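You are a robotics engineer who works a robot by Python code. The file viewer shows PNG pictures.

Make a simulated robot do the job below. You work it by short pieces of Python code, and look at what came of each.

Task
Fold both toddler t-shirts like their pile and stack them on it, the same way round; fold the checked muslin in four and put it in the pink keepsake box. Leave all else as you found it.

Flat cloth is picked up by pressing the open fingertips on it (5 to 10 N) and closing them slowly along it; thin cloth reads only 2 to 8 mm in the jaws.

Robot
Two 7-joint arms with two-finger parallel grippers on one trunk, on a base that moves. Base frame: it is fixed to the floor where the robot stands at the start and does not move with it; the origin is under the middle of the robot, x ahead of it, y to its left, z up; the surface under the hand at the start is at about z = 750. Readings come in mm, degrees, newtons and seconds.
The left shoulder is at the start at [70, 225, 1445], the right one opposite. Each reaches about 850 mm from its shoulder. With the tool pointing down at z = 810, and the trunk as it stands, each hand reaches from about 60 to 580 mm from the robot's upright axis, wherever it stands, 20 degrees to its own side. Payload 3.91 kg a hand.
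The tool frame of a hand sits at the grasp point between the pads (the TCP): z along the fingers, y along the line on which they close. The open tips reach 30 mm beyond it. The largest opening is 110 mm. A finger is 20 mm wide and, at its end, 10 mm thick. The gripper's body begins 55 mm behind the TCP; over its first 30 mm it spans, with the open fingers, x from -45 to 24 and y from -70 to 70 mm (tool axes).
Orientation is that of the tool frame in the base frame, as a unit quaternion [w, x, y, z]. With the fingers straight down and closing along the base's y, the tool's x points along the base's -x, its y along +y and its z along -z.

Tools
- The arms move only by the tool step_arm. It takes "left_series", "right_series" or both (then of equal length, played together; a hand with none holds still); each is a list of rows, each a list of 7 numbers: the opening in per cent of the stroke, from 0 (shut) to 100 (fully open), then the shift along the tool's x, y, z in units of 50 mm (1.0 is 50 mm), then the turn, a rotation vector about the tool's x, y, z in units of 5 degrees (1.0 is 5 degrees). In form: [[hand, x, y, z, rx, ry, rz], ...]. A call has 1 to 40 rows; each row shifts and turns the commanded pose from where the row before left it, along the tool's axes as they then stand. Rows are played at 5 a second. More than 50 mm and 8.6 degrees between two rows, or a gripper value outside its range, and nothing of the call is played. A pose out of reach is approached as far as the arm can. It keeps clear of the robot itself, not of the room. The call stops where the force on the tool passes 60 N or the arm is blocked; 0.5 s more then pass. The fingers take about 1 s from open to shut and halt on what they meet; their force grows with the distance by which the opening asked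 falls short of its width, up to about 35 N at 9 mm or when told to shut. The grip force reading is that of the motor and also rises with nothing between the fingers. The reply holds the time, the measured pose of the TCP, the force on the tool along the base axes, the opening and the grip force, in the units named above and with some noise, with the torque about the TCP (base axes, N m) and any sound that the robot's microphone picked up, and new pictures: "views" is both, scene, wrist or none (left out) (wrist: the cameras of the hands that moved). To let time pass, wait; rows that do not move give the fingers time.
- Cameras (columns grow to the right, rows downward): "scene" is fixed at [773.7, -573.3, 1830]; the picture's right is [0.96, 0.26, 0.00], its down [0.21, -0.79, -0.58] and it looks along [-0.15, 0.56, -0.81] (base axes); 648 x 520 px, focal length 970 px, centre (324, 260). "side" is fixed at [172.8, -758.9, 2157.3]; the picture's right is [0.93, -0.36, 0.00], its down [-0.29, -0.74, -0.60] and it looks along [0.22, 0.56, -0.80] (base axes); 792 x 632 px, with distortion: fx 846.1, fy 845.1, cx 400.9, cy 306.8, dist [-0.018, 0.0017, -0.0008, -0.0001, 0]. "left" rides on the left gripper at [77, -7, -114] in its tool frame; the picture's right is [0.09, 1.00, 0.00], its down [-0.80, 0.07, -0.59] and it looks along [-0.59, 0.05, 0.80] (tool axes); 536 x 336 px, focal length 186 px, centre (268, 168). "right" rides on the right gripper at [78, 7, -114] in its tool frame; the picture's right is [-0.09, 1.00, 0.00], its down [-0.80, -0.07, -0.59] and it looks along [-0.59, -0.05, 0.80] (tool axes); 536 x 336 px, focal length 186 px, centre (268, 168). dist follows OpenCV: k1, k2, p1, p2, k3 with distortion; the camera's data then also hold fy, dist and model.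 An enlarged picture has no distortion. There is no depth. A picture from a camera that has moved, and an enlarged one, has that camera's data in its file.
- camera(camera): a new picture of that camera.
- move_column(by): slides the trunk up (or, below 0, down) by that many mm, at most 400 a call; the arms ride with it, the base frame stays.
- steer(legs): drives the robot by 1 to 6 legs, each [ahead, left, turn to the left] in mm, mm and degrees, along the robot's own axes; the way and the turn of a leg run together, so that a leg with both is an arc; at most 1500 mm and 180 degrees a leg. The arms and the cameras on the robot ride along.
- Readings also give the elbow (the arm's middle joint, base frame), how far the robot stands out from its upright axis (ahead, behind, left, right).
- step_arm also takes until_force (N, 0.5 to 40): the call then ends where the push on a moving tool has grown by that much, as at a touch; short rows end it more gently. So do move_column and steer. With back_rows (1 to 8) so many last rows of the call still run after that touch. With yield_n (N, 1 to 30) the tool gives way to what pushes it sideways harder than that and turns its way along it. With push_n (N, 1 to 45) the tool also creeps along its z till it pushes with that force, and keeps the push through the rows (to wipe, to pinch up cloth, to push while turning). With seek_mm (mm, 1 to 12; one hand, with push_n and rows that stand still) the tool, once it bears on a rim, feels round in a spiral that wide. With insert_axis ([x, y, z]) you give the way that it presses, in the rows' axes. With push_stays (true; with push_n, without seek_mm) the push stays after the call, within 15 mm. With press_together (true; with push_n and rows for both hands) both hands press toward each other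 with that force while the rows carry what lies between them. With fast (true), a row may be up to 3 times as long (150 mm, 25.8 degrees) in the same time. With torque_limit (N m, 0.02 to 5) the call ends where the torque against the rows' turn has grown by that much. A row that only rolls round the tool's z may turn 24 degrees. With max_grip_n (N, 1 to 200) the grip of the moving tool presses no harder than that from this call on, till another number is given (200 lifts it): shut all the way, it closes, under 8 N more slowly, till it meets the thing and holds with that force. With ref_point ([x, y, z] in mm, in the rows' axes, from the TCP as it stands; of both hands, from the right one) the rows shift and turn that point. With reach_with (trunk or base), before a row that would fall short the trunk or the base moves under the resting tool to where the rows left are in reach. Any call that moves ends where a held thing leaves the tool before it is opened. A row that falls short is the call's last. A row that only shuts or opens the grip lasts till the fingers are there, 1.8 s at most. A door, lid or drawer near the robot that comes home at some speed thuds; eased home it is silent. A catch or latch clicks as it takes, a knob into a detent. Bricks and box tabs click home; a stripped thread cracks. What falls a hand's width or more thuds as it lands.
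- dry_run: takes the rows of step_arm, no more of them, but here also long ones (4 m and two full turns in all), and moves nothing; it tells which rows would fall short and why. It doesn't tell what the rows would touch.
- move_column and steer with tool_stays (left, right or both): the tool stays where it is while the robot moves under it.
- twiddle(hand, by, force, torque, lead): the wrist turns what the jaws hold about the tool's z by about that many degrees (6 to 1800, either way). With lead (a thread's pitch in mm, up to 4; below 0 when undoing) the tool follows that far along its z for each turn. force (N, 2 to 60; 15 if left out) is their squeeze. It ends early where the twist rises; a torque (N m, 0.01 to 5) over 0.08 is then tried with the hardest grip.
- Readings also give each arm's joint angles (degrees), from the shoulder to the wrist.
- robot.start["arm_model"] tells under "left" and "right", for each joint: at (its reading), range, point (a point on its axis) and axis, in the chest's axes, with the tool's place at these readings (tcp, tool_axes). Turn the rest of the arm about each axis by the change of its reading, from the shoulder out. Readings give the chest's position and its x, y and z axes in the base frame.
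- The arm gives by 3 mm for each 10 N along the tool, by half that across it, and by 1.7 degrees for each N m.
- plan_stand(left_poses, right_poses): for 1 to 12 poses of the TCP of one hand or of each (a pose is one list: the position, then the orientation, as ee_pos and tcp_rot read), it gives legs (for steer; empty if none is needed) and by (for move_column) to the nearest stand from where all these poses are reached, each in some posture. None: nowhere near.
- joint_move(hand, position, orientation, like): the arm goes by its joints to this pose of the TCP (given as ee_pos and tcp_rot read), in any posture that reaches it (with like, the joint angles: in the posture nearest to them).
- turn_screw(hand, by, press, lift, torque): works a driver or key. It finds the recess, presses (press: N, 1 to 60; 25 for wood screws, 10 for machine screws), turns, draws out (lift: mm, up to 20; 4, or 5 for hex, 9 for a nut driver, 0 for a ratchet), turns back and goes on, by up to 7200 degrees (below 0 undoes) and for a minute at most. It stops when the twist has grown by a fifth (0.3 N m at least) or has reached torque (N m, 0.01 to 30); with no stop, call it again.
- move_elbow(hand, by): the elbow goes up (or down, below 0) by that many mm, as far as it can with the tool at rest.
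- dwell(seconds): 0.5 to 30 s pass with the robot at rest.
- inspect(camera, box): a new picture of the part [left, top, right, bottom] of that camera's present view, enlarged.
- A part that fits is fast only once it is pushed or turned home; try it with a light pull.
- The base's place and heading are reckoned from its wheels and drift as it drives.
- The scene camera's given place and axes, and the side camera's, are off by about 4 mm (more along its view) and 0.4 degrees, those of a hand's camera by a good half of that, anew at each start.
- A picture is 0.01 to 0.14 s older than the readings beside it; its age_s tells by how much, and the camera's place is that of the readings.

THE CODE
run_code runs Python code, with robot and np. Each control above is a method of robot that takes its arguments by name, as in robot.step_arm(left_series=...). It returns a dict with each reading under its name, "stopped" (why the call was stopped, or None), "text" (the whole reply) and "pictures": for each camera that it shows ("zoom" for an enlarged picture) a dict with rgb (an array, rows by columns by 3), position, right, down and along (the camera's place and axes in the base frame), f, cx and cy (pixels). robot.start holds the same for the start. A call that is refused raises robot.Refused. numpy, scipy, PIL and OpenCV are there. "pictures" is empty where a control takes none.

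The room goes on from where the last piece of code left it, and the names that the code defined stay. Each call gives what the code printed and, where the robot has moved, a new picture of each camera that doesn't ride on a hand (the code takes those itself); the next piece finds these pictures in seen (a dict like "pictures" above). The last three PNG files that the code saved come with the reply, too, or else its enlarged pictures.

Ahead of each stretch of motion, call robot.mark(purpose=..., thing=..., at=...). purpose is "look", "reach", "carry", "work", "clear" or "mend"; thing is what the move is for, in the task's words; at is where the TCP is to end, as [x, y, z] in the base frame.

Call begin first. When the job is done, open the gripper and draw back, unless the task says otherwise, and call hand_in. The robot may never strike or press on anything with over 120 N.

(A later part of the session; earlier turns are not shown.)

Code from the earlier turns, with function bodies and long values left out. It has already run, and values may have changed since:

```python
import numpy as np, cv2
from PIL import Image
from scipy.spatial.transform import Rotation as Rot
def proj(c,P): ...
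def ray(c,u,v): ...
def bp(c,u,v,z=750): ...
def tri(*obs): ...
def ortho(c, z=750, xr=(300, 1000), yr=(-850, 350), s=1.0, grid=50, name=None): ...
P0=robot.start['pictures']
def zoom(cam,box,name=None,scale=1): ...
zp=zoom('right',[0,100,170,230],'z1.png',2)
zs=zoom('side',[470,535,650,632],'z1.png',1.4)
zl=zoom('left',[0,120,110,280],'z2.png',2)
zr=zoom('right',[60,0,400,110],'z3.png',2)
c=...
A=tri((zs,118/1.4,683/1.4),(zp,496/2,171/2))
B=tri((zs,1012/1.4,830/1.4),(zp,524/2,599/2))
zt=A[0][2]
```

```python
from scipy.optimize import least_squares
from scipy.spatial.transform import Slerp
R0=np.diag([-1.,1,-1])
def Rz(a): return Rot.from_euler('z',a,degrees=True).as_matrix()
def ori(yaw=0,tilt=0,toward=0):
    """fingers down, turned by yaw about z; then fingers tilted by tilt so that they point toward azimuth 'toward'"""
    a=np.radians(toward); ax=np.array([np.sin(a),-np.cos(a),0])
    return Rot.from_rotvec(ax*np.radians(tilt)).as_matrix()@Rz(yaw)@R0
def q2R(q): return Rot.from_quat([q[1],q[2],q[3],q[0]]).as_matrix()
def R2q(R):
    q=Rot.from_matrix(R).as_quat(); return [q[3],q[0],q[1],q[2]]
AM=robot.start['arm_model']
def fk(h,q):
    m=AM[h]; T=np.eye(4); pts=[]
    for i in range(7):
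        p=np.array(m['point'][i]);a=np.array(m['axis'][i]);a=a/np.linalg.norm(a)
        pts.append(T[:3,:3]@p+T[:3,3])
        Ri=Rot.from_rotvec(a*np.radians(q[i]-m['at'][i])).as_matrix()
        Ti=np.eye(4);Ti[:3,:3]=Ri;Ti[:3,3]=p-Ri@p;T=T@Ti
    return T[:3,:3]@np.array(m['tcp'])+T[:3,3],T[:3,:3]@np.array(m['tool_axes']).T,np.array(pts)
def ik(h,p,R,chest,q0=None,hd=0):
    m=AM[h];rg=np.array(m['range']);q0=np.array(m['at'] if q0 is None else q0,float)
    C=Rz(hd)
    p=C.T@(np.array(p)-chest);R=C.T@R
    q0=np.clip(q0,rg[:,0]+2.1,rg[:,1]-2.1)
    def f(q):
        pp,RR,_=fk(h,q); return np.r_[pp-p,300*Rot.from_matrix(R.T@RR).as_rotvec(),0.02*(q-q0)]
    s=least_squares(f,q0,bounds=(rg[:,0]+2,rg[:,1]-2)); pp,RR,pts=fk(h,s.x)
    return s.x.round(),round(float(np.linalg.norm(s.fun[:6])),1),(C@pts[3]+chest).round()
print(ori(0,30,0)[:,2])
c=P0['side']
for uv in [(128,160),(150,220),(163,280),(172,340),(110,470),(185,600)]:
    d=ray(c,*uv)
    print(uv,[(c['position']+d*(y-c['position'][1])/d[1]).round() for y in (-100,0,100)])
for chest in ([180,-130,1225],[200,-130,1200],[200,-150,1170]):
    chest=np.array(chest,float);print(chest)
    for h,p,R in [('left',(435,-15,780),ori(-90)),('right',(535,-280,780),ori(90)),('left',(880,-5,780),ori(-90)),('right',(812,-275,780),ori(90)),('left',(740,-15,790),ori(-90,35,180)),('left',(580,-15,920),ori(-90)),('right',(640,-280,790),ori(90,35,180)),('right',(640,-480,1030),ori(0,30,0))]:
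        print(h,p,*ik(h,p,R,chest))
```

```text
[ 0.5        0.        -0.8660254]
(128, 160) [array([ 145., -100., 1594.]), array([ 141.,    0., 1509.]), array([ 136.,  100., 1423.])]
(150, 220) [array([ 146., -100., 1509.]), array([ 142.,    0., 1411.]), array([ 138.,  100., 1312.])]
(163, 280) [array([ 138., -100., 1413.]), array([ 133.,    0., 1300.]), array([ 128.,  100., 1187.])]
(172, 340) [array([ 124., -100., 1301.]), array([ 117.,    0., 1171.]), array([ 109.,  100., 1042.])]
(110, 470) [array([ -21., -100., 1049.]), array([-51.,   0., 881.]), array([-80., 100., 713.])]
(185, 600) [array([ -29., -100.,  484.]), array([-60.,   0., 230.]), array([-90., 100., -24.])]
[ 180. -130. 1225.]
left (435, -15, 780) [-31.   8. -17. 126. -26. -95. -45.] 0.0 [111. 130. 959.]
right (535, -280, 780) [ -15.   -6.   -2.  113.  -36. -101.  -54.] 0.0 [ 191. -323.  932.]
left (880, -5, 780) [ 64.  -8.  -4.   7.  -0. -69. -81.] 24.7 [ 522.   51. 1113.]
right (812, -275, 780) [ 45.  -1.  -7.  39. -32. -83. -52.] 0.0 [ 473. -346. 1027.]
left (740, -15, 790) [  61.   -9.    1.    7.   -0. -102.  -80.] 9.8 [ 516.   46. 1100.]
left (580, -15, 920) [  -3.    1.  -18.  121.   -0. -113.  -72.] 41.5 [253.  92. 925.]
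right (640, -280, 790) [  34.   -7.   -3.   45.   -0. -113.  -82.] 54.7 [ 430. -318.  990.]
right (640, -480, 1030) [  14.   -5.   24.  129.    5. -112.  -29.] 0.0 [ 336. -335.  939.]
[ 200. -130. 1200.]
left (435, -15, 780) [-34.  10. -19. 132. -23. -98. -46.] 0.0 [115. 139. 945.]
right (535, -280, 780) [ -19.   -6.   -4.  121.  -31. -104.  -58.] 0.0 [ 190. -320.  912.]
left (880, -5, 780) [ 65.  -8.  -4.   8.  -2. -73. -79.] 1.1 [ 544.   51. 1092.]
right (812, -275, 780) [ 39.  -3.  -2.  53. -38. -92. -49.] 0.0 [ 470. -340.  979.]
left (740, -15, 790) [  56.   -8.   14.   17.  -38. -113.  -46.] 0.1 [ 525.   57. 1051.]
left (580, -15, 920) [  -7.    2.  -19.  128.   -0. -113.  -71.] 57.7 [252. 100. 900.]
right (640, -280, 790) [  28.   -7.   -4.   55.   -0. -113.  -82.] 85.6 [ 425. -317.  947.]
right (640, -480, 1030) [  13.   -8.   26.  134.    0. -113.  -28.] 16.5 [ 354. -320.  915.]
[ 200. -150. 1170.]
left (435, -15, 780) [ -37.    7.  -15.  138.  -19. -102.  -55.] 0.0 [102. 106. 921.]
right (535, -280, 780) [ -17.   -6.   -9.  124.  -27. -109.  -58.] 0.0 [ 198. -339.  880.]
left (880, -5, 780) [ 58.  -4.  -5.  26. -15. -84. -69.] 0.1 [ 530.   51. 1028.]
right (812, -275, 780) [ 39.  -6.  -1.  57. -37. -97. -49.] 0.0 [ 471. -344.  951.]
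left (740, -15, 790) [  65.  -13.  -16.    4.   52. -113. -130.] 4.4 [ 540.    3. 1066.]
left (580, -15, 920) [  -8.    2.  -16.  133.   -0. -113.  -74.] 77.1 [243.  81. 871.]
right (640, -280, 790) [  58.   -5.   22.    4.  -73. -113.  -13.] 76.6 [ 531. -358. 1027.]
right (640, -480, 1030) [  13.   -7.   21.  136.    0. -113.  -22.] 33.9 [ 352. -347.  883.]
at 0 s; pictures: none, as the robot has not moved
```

```python
S=dict(robot.start)
def upd(r,show=True):
    global S
    for k,v in r.items():
        if k not in('pictures','text'): S[k]=v
    if show:
        print('t',r.get('clock'),'stopped:',r.get('stopped'))
        for h in('left','right'):
            if h+'_ee_pos' in r:
                R=q2R(r[h+'_tcp_rot'])
                print(' ',h,np.round(r[h+'_ee_pos'],1),'z',R[:,2].round(2),'x',R[:,0].round(2),'F',r[h+'_ft_force'],'w',r[h+'_gripper_width'],'g',r[h+'_grip_force'],'elb',r[h+'_elbow'],'q',np.round(r[h+'_joint angles']).astype(int).tolist())
        print('  base',r.get('robot x, y, heading'),'chest',r.get('chest position'))
    return r
def cur(h): return np.array(S[h+'_ee_pos'],float),q2R(S[h+'_tcp_rot'])
OP={'left':110.,'right':110.}
def tcp(tip,R): return np.array(tip,float)-30*R[:,2]
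def tip(h):
    p,R=cur(h);return p+30*R[:,2]
def rows_of(h,poses,start=None):
    p,R=cur(h) if start is None else start; rows=[]
    for (pn,Rn,w) in poses:
        d=R.T@(np.array(pn)-p)/50; rv=np.degrees(Rot.from_matrix(R.T@Rn).as_rotvec())/5
        rows.append([float(np.clip(w/1.1,0,100))]+[float(x) for x in d]+[float(x) for x in rv]); p,R=np.array(pn,float),Rn
    return rows
def dense(h,way,smooth=True):
    """way: list of (tip xyz,R,opening mm,n rows); straight pieces of the finger tips, corners rounded"""
    p,R=cur(h);t=p+30*R[:,2];w=OP[h];T=[t];Rs=[R];W=[w]
    for (tn,Rn,wn,n) in way:
        tn=t if tn is None else np.array(tn,float); Rn=R if Rn is None else Rn; wn=w if wn is None else wn
        rv=Rot.from_matrix(R.T@Rn).as_rotvec()
        for i in range(1,n+1):
            s=i/n;T.append(t+(tn-t)*s);Rs.append(R@Rot.from_rotvec(rv*s).as_matrix());W.append(w+(wn-w)*s)
        t,R,w=tn,Rn,wn
    T=np.array(T)
    if smooth and len(T)>2:
        T2=T.copy();T2[1:-1]=0.25*T[:-2]+0.5*T[1:-1]+0.25*T[2:];T=T2
    return [(tcp(T[i],Rs[i]),Rs[i],W[i]) for i in range(1,len(T))]
def check(rows):
    a=np.array(rows);return round(np.linalg.norm(a[:,1:4],axis=1).max()*50,1),round(np.linalg.norm(a[:,4:],axis=1).max()*5,1),len(rows)
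def play(left=None,right=None,dry=False,show=True,**kw):
    a={}
    if left is not None: a['left_series']=rows_of('left',left)
    if right is not None: a['right_series']=rows_of('right',right)
    if dry:
        print({k:check(v) for k,v in a.items()}); r=robot.dry_run(**a); print(r['text']); return r
    r=robot.step_arm(**a,**kw)
    if left is not None: OP['left']=left[-1][2]
    if right is not None: OP['right']=right[-1][2]
    upd(r,show)
    extra=[l for l in r['text'].split('\n') if not any(l.startswith(k) for k in ('left_','right_','clock','trunk travel','robot x','stands out','chest'))]
    if extra and show: print('  ',extra)
    return r
def go(left=None,right=None,smooth=True,**kw):
    return play(None if left is None else dense('left',left,smooth),None if right is None else dense('right',right,smooth),**kw)
robot.mark(purpose='reach',thing='orange t-shirt',at=[537,64,989])
r=upd(robot.steer(legs=[[215,-130,0]]));print(r['text'])
```

```text
t 2.5 stopped: None
  left [542.9  63.7 989.4] z [ 0.  0. -1.] x [-1.  0.  0.] F [1.7, 0.9, 0.7] w 109.9 g 0.1 elb [184.0, 115.0, 1165.0] q [-25, 4, -8, 121, 5, -96, 4]
  right [ 649.9 -240.5  965.4] z [-0. -0. -1.] x [-1. -0.  0.] F [0.4, -0.1, 2.0] w 109.9 g 0.0 elb [304.0, -351.0, 1145.0] q [-1, 0, -18, 96, 1, -95, 17]
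  base [219.7, -131.4, 0.3] chest [224.2, -130.1, 1444.8]
clock: 2.5
left_ee_pos: [542.9, 63.7, 989.4]
left_tcp_rot: [0.0, 0.002, 1.0, 0.0]
left_ft_force: [1.7, 0.9, 0.7]
left_wrist_torque: [0.13, 0.24, -0.14]
left_gripper_width: 109.9
left_grip_force: 0.1
left_joint angles: [-24.6, 4.5, -8.3, 120.7, 5.4, -95.6, 3.8]
left_elbow: [184.0, 115.0, 1165.0]
right_ee_pos: [649.9, -240.5, 965.4]
right_tcp_rot: [-0.002, -0.001, 1.0, 0.0]
right_ft_force: [0.4, -0.1, 2.0]
right_wrist_torque: [-0.01, 0.07, -0.2]
right_gripper_width: 109.9
right_grip_force: 0.0
right_joint angles: [-1.0, 0.3, -17.9, 96.2, 0.7, -95.1, 17.1]
right_elbow: [304.0, -351.0, 1145.0]
trunk travel left (down, up): [-940.0, 0.0]
robot x, y, heading: [219.7, -131.4, 0.3]
stands out: [480.0, 260.0, 300.0, 280.0]
chest position: [224.2, -130.1, 1444.8]
chest axes: [[1.0, 0.0009, -0.0027], [-0.0009, 1.0, 0.0001], [0.0027, -0.0001, 1.0]]
at 3 s; pictures: scene, side
```

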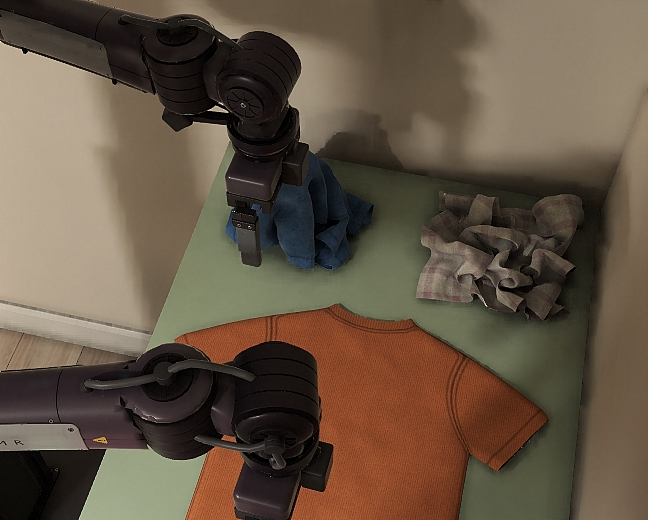

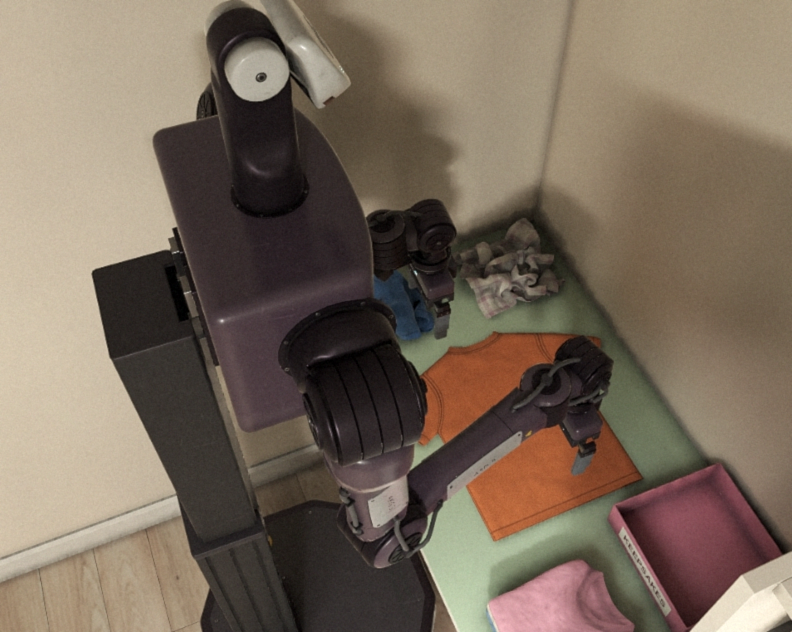

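```python
robot.mark(purpose='reach',thing='orange t-shirt',at=[448,-13,805])
upd(robot.move_column(by=-130),False)
RL=ori(-87.7);RR=ori(92.3)
L=[((448,-13,775),RL,40,13)];Rr=[((534.5,-274,775),RR,35,13)]
go(L,Rr,dry=True)
r=go(L,Rr,views='wrist')
def wz(h,name,box=(190,70,346,190),scale=2):
    return zoom(h,box,name,scale)
cl=wz('left','z1.png',(150,50,386,200));cr=wz('right','z2.png',(150,50,386,200))
```

```text
{'left_series': (np.float64(10.3), np.float64(6.7), 13), 'right_series': (np.float64(9.5), np.float64(7.1), 13)}
every row is in reach
t 8.5 stopped: None
  left [447.4 -14.1 805.6] z [-0. -0. -1.] x [-0.04  1.    0.  ] F [1.4, 1.2, -0.7] w 40.0 g 0.1 elb [162.0, 188.0, 1060.0] q [-30, 20, -24, 119, -25, -82, -32]
  right [ 534.1 -274.9  805.1] z [-0.  0. -1.] x [ 0.04 -1.   -0.  ] F [1.2, 0.8, 1.1] w 34.5 g 0.1 elb [205.0, -376.0, 1028.0] q [-20, 4, -8, 109, -42, -88, -42]
  base [219.6, -131.3, 0.4] chest [221.8, -129.9, 1315.1]
   ["left joints allow a turn about the tool's z of: [230.0, -310.0]", "right joints allow a turn about the tool's z of: [310.0, -160.0]"]
at 9 s; pictures: scene, side, z1.png, z2.png
```

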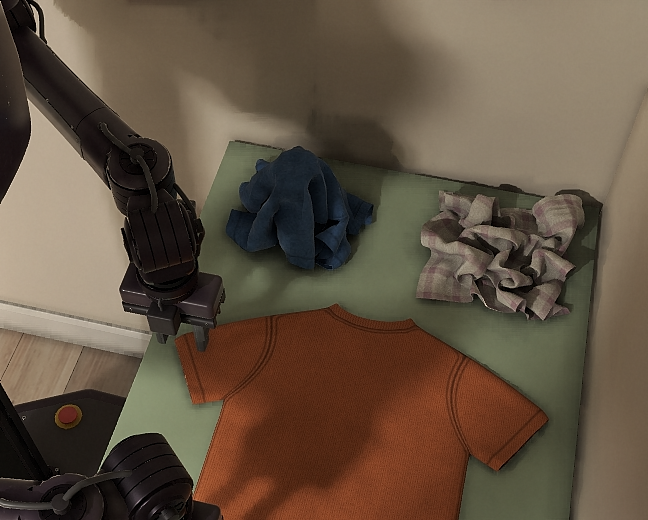

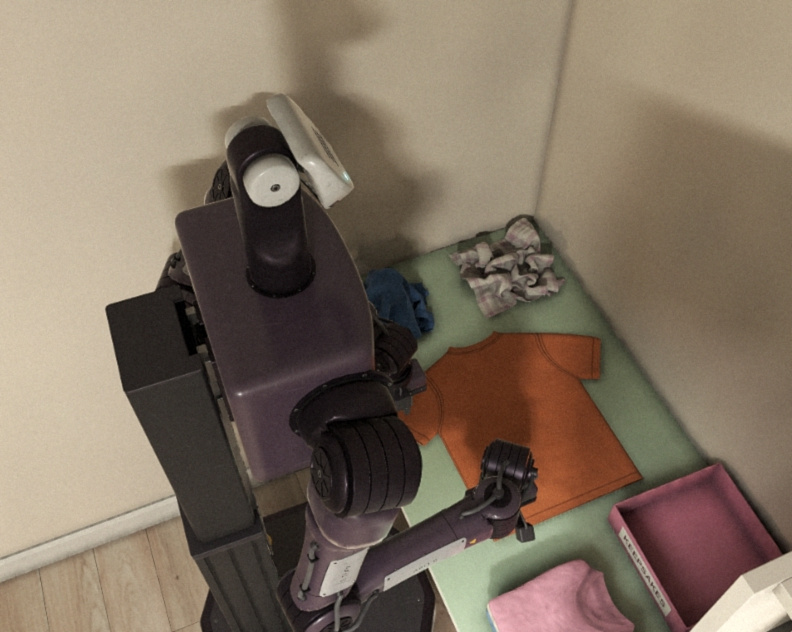

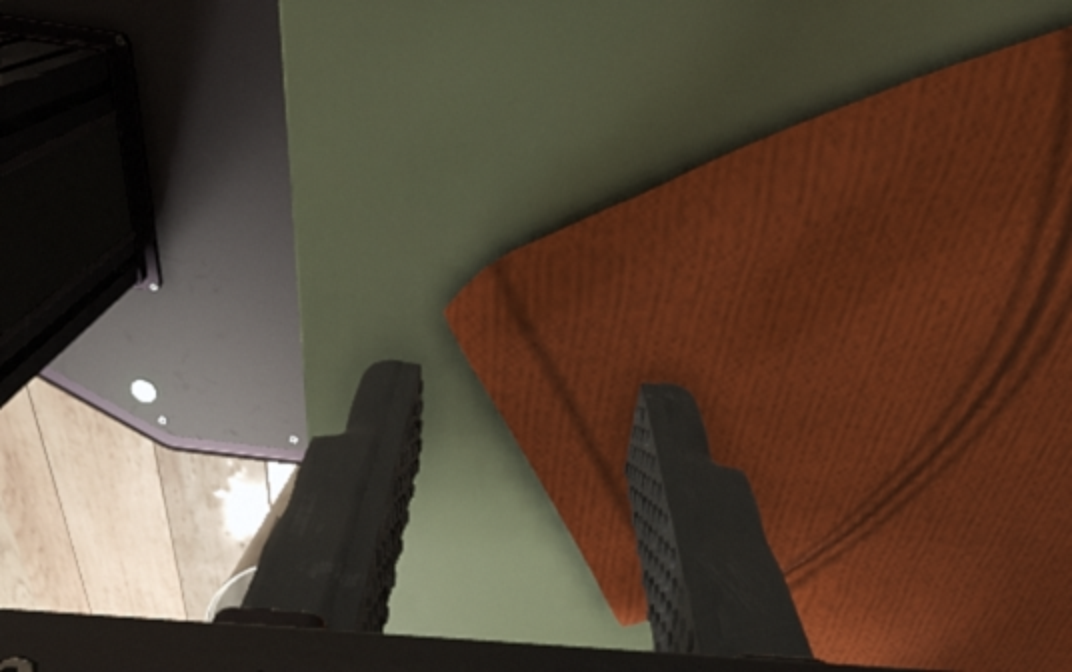

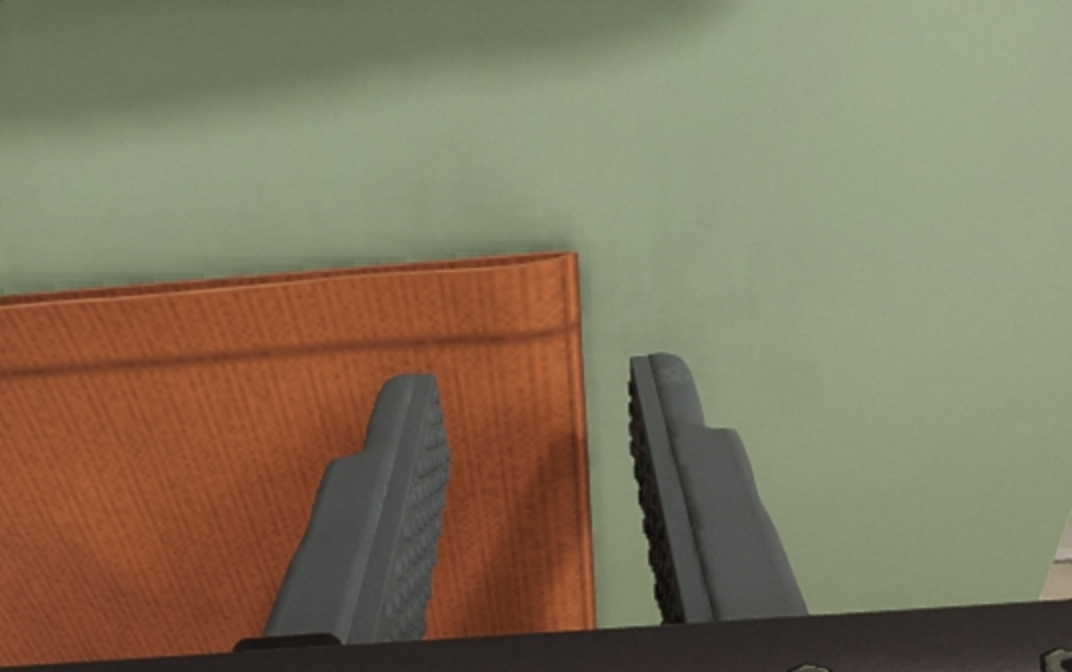

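```python
print([bp(cl,u/2,v/2,753).round(1) for u,v in [(445,312),(625,626),(520,440),(1060,30)]])
print([bp(cr,u/2,v/2,752).round(1) for u,v in [(577,252),(594,620),(0,295)]])
print(tri((cl,445/2,312/2),(P0['scene'],175,341)), tri((cr,577/2,252/2),(zl,188/2,165/2),(zr,381/2,464/2)))
```

```text
[array([426.2,  -5.4, 753. ]), array([480.5, -87.9, 753. ]), array([445.3, -33.9, 753. ]), array([527.9,  59.1, 753. ])]
[array([ 523.9, -297.9,  752. ]), array([ 521. , -197.4,  752. ]), array([ 643.3, -294.8,  752. ])]
(array([423.20313255,  -6.43590644, 752.99247832]), [array([-7.2,  1.5]), array([2.5, 0.2])]) (array([ 523.15732898, -297.48704745,  750.3950823 ]), [array([ 1.7, -0.3]), array([2.1, 1.5]), array([-1. , -0.8])])
at 9 s; pictures: none, as the robot has not moved
```

```python
robot.mark(purpose='reach',thing='orange t-shirt',at=[450,-8,782])
go([((450,-8,756),RL,40,3)],[((536.5,-280,756),RR,35,3)],show=False)
def still(h,n,w=None):
    p,R=cur(h);return [(p,R,OP[h] if w is None else w)]*n
def closing(h,shift,n,pre=0,wend=0):
    p,R=cur(h);w0=OP[h];out=[(p,R,w0)]*pre;shift=np.array(shift,float)
    for i in range(1,n+1):
        out.append((p+shift*max(0,i-1)/(n-1),R,w0+(wend-w0)*i/n))
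    out+=[out[-1]]*2
    return out
play(still('left',5),still('right',5),push_n=7)
cl=wz('left','z1.png',(150,50,386,200));cr=wz('right','z2.png',(150,50,386,200))
```

```text
t 10.8 stopped: None
  left [451.2  -7.4 782.1] z [ 0.  0. -1.] x [-0.04  1.   -0.  ] F [0.7, 1.7, 6.4] w 40.0 g 0.1 elb [171.0, 195.0, 1058.0] q [-28, 21, -25, 114, -24, -78, -32]
  right [ 536.3 -280.2  782.2] z [-0.  0. -1.] x [ 0.04 -1.   -0.  ] F [0.0, 0.6, 6.0] w 34.5 g 0.1 elb [213.0, -394.0, 1027.0] q [-19, 8, -10, 105, -40, -83, -40]
  base [219.5, -131.3, 0.4] chest [220.9, -129.9, 1315.2]
   ["left joints allow a turn about the tool's z of: [260.0, -200.0]", "right joints allow a turn about the tool's z of: [240.0, -210.0]"]
at 11 s; pictures: scene, side, z1.png, z2.png
```

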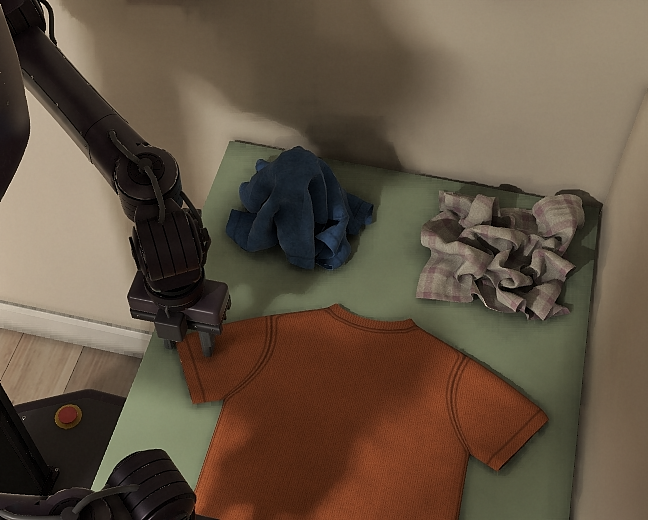

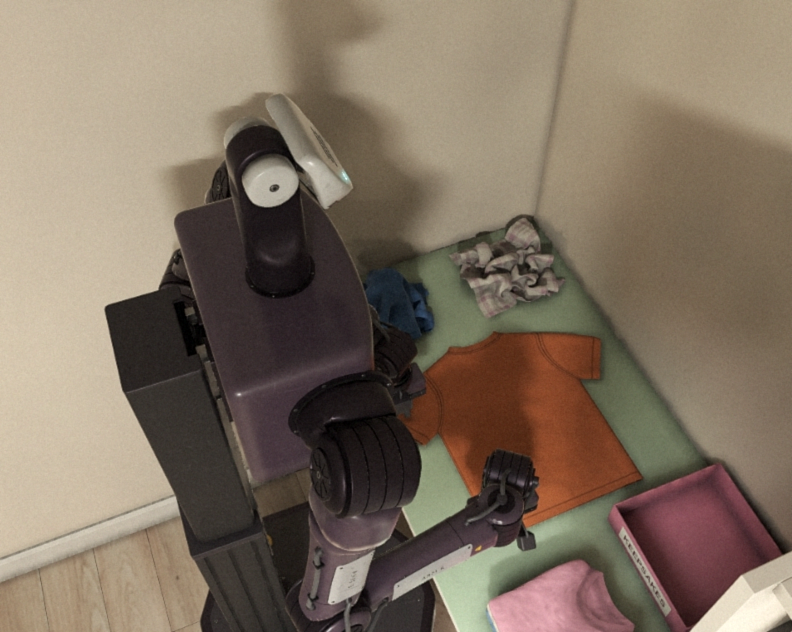

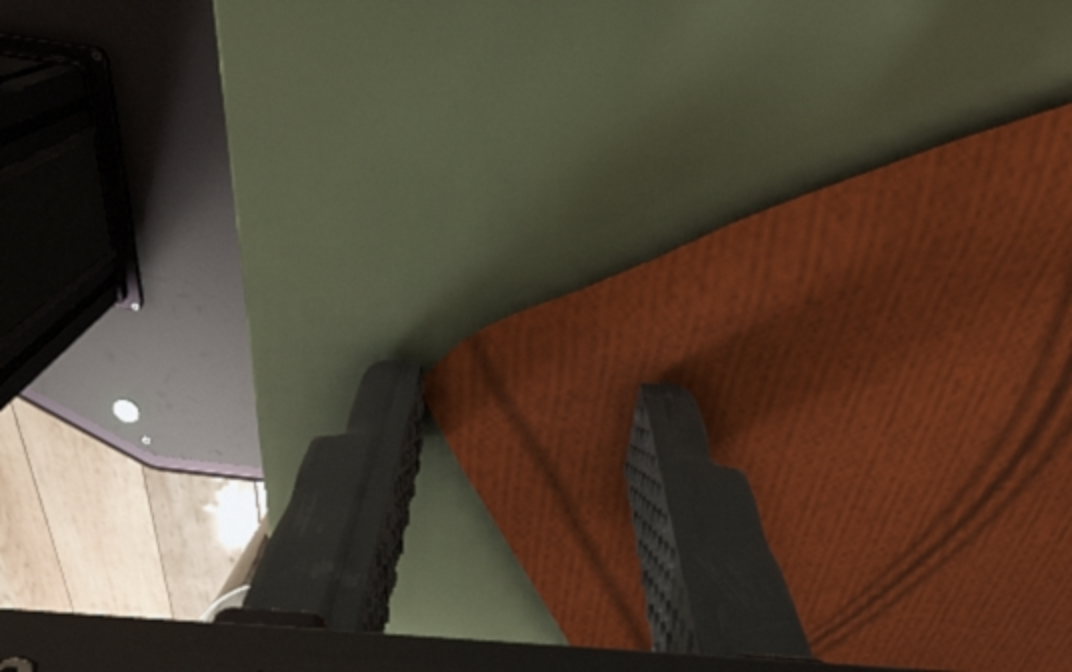

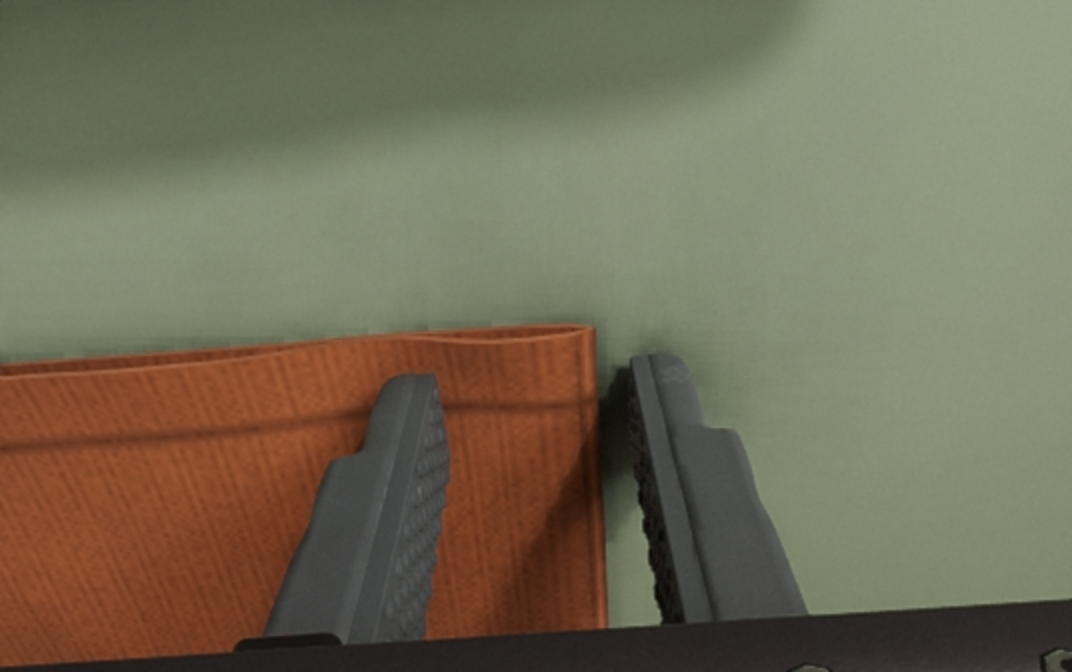

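```python
play(closing('left',(16,0.6,0),8,pre=1),closing('right',(14,0.5,0),8,pre=1),push_n=7)
cl=wz('left','z1.png',(190,80,346,180));cr=wz('right','z2.png',(190,80,346,180))
```

```text
t 13.5 stopped: None
  left [465.7  -7.1 782.2] z [ 0.01 -0.   -1.  ] x [-0.04  1.   -0.  ] F [-0.5, 1.0, 5.6] w 2.9 g 34.4 elb [176.0, 185.0, 1052.0] q [-27, 19, -23, 113, -26, -79, -33]
  right [ 549.5 -278.9  782.1] z [ 0. -0. -1.] x [ 0.04 -1.    0.  ] F [-2.9, 0.1, 7.1] w 3.5 g 4.1 elb [225.0, -392.0, 1024.0] q [-16, 8, -10, 103, -40, -83, -41]
  base [219.5, -131.3, 0.4] chest [220.5, -129.8, 1315.1]
   ["left joints allow a turn about the tool's z of: [260.0, -200.0]", "right joints allow a turn about the tool's z of: [240.0, -210.0]"]
at 14 s; pictures: scene, side, z1.png, z2.png
```

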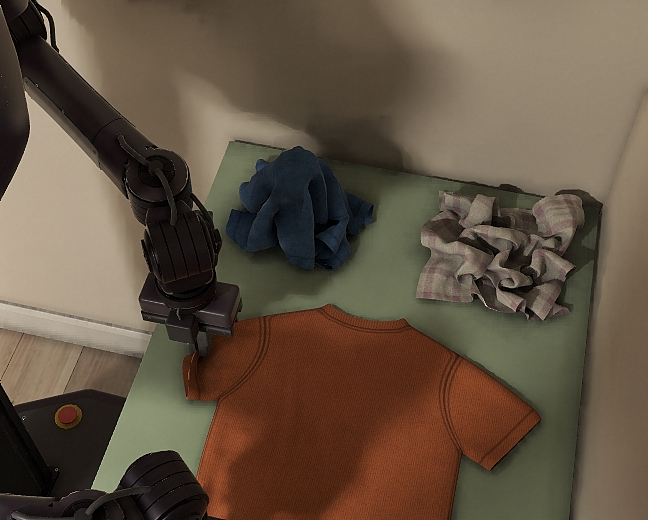

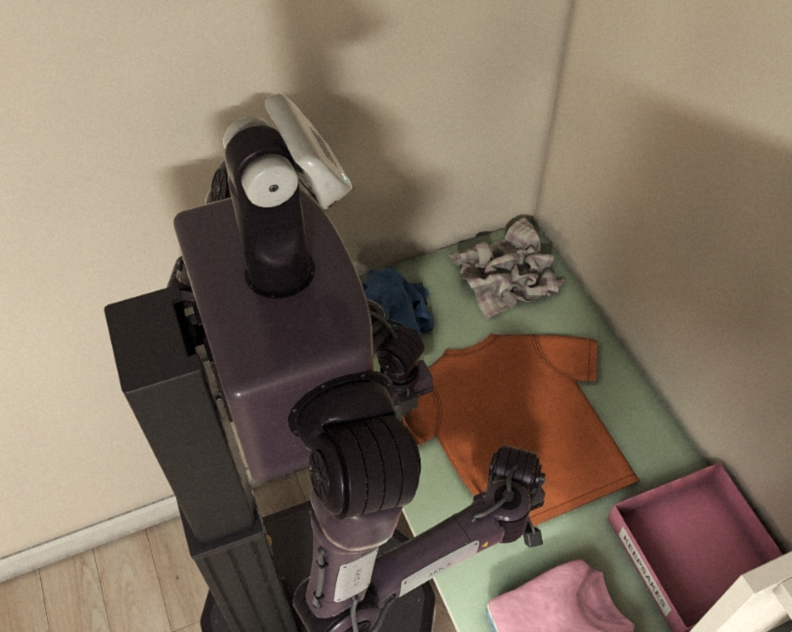

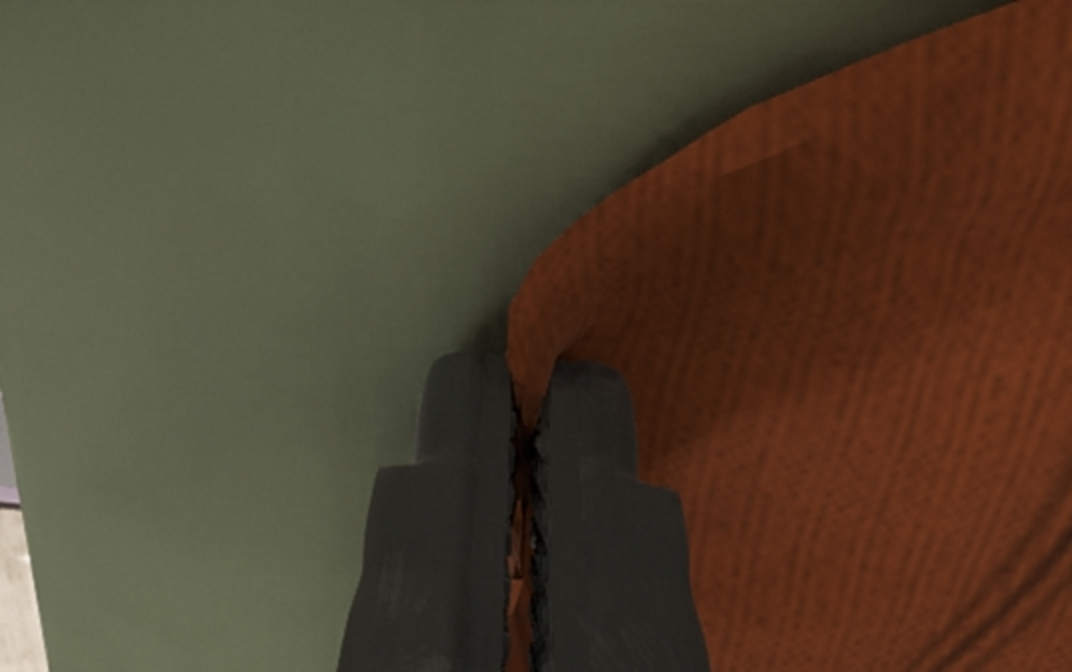

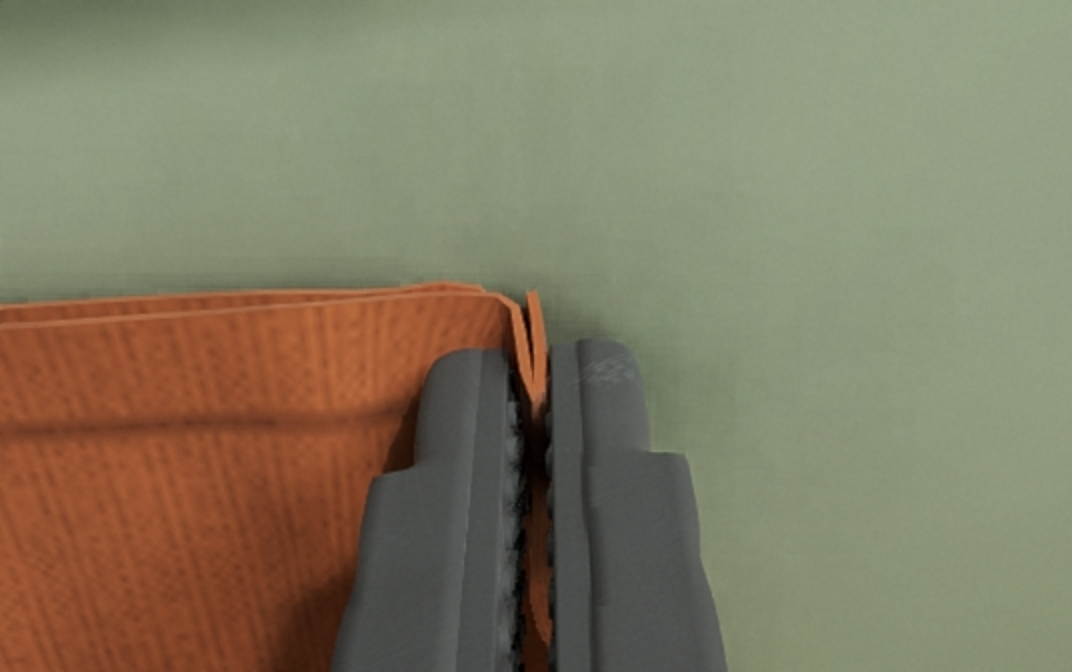

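```python
def top(name1='o1.png',name2='o2.png',xr=(380,960),yr=(-420,360),s=1.4,z=752,boxs=(330,240,720,600),boxc=None):
    a=zoom('side',boxs); 
    b=robot.camera(camera='scene')['pictures']['scene'] if boxc is None else zoom('scene',boxc)
    ortho(a,z,xr,yr,s,name=name1);ortho(b,z,xr,yr,s,name=name2);return a,b
a,b=top()
print(S['right_grip_force'])
```

```text
4.1
at 14 s; pictures: o1.png, o2.png
```

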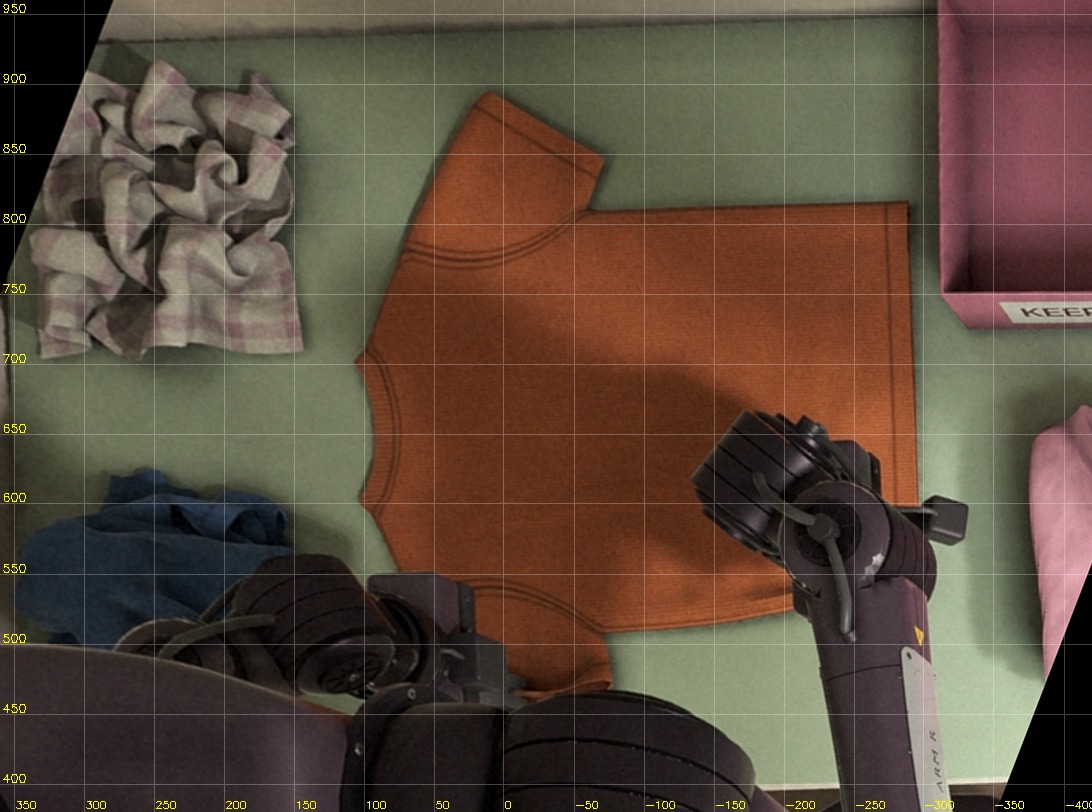

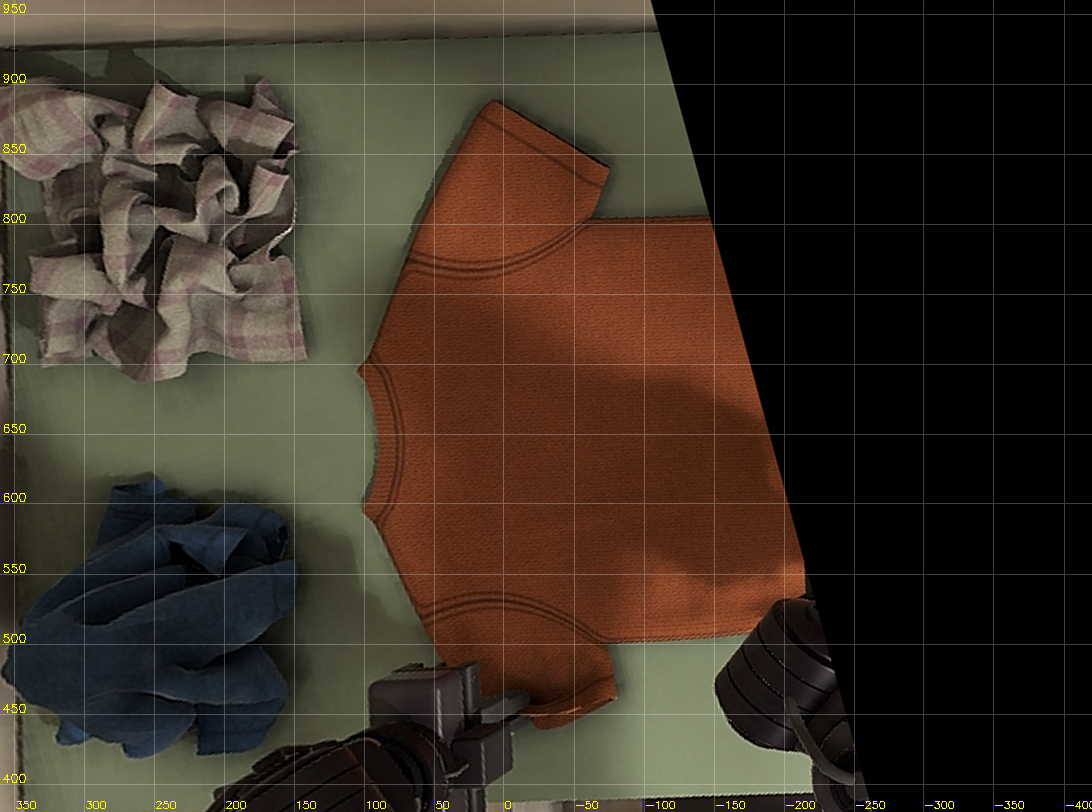

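```python
def arc(h,end,height,n,yaw,tilt0,tilt1,toward,w=0,s0=0,s1=1,start=None):
    t0=tip(h) if start is None else np.array(start,float);end=np.array(end,float);out=[]
    for i in range(1,n+1):
        s=s0+(s1-s0)*i/n;a=np.pi*s;k=(1-np.cos(a))/2
        t=t0+(end-t0)*k;t[2]+=height*np.sin(a)
        R=ori(yaw,tilt0+(tilt1-tilt0)*s,toward);out.append((tcp(t,R),R,w))
    return out
L=arc('left',(671,1,764),78,18,-87.7,0,30,182.3);Rr=arc('right',(610,-277,762),26,18,92.3,0,30,182.3)
r=play(L,Rr,dry=True)
if 'every row' in r['text']:
    robot.mark(purpose='work',thing='orange t-shirt',at=L[-1][0].tolist())
    play(L,Rr)
    cl=wz('left','z1.png',(90,0,446,220));cr=wz('right','z2.png',(130,20,406,200))
    a=zoom('side',(400,300,660,560),'z3.png',1.3)
```

```text
{'left_series': (np.float64(18.8), np.float64(2.2), 18), 'right_series': (np.float64(6.2), np.float64(1.9), 18)}
every row is in reach
t 18.0 stopped: None
  left [687.2   2.2 785.4] z [-0.5  -0.02 -0.86] x [-0.04  1.    0.  ] F [0.3, 1.2, 0.4] w 2.9 g 35.0 elb [440.0, 55.0, 1058.0] q [26, -8, 0, 49, -11, -106, -71]
  right [ 626.3 -276.8  785.9] z [-0.5  -0.02 -0.86] x [ 0.04 -1.   -0.  ] F [2.8, 0.4, 3.0] w 2.6 g 35.1 elb [377.0, -309.0, 1031.0] q [13, -9, 5, 66, -31, -112, -61]
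  base [219.6, -131.4, 0.3] chest [225.1, -130.1, 1315.3]
   ["left joints allow a turn about the tool's z of: [150.0, -50.0]", "right joints allow a turn about the tool's z of: [30.0, -10.0]"]
at 18 s; pictures: scene, side, z1.png, z2.png, z3.png
```

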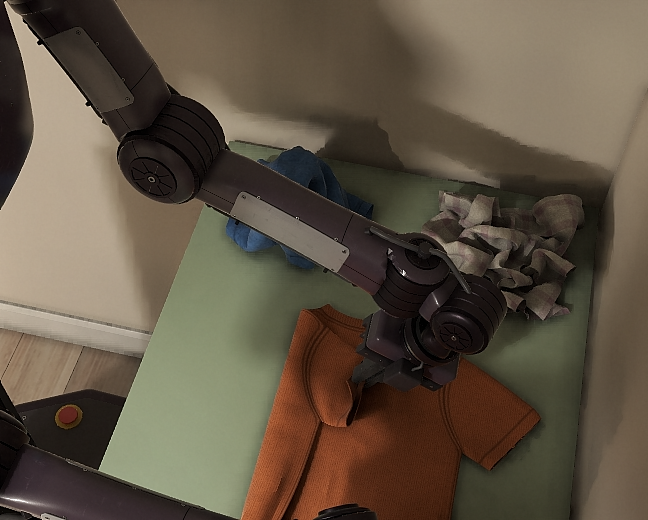

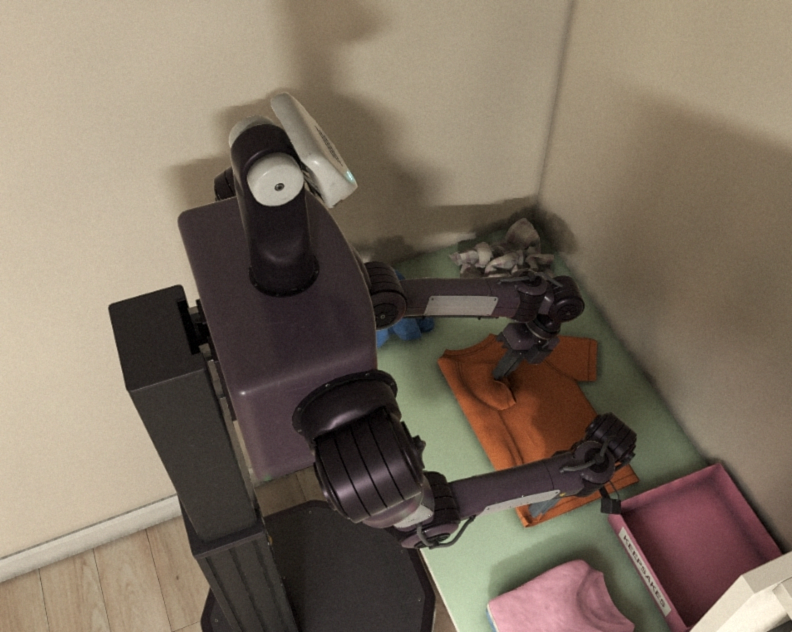

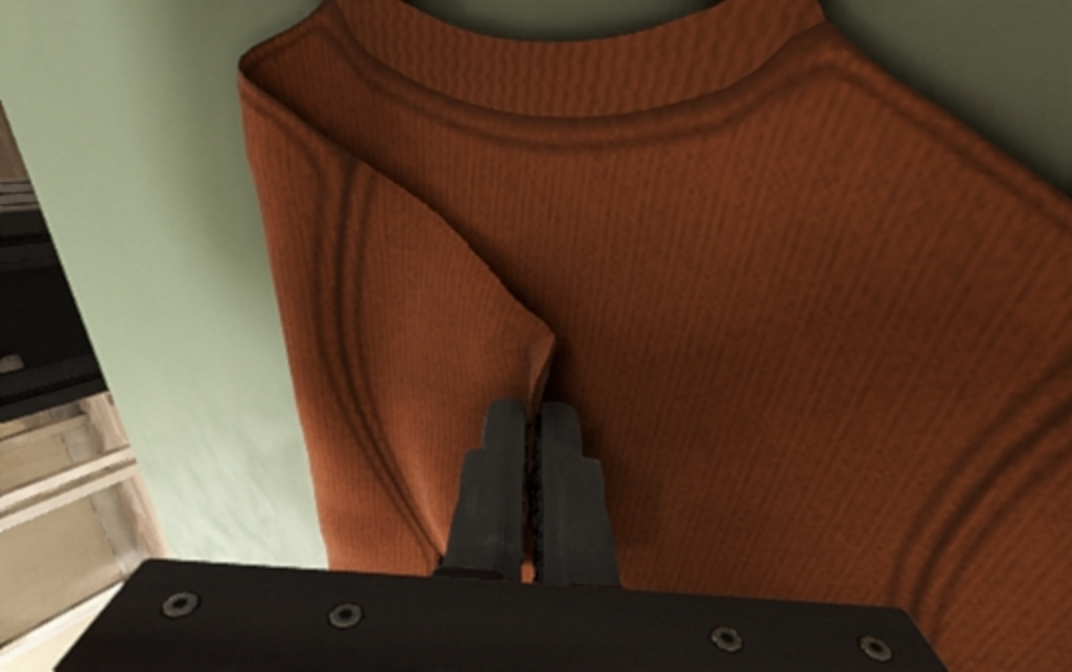

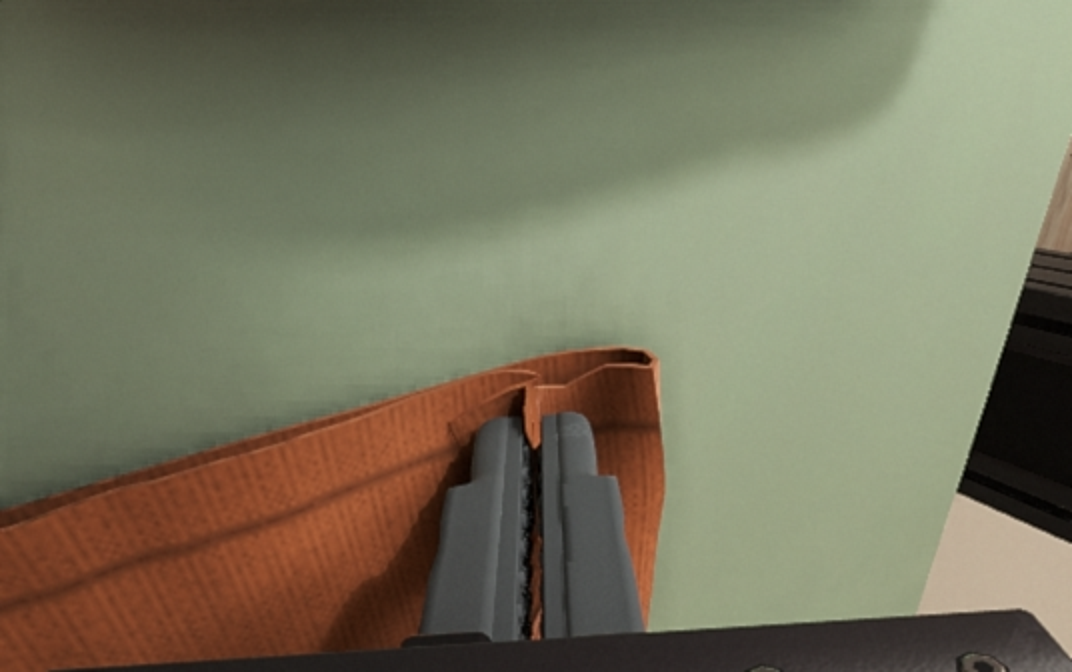

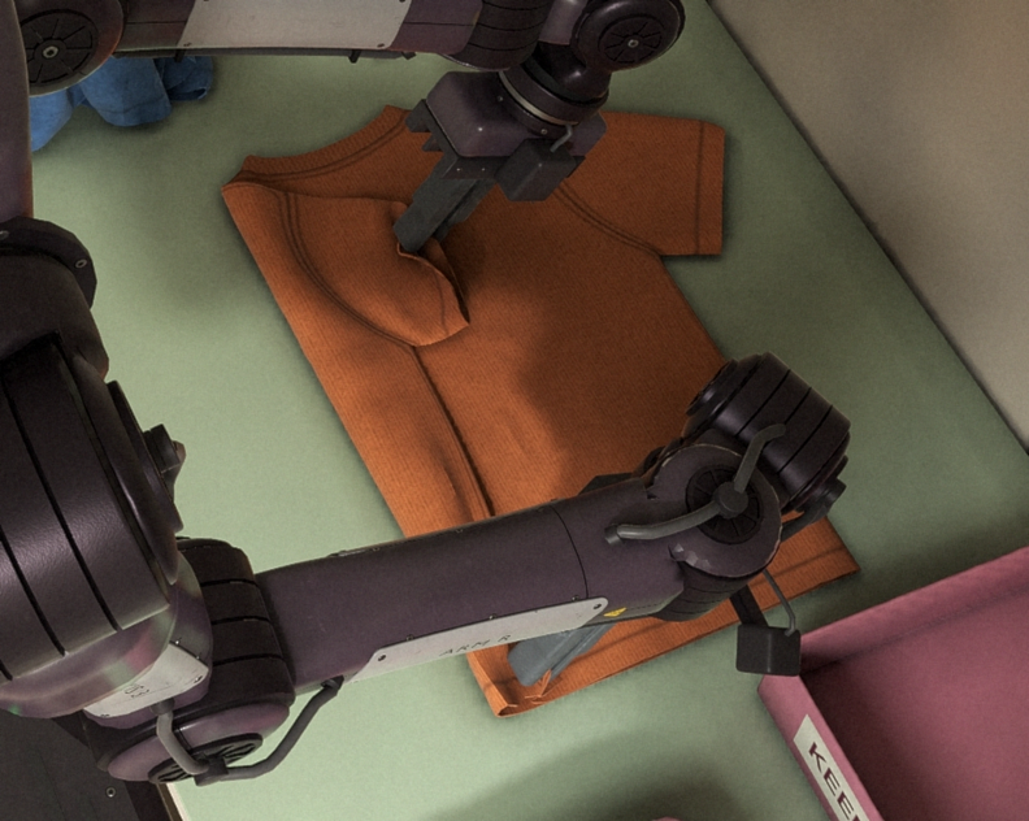

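```python
robot.mark(purpose='clear',thing='orange t-shirt',at=[760,0,860])
tl,tr=tip('left'),tip('right')
L=[(tl+[2,0,3],None,26,2),(tl+[4,0,6],None,26,2),(tl+[42,1,8],None,30,4),((790,0,830),ori(-87.7),40,6)]
Rr=[(tr+[2,0,3],None,22,2),(tr+[4,0,5],None,22,2),(tr+[38,1,6],None,26,4),((730,-272,830),ori(92.3),35,6)]
go(L,Rr)
a=zoom('side',(400,300,660,560),'z3.png',1.3);cl=wz('left','z1.png',(0,0,536,336));cr=wz('right','z2.png',(0,0,536,336))
```

```text
t 21.4 stopped: None
  left [7.902e+02 3.000e-01 8.602e+02] z [-0.  0. -1.] x [-0.04  1.    0.  ] F [0.8, 1.8, 0.3] w 39.7 g 0.1 elb [435.0, 71.0, 1053.1] q [25, -4, -8, 68, -12, -93, -66]
  right [ 729.6 -270.8  859.3] z [ 0. -0. -1.] x [ 0.04 -1.    0.  ] F [-0.4, -1.9, -0.6] w 35.4 g 0.1 elb [380.0, -330.0, 1030.0] q [14, -4, -2, 83, -33, -97, -56]
  base [219.6, -131.4, 0.4] chest [225.2, -130.2, 1315.2]
   ["left joints allow a turn about the tool's z of: [190.0, -160.0]", "right joints allow a turn about the tool's z of: [50.0, -150.0]"]
at 21 s; pictures: scene, side, z3.png, z1.png, z2.png
```

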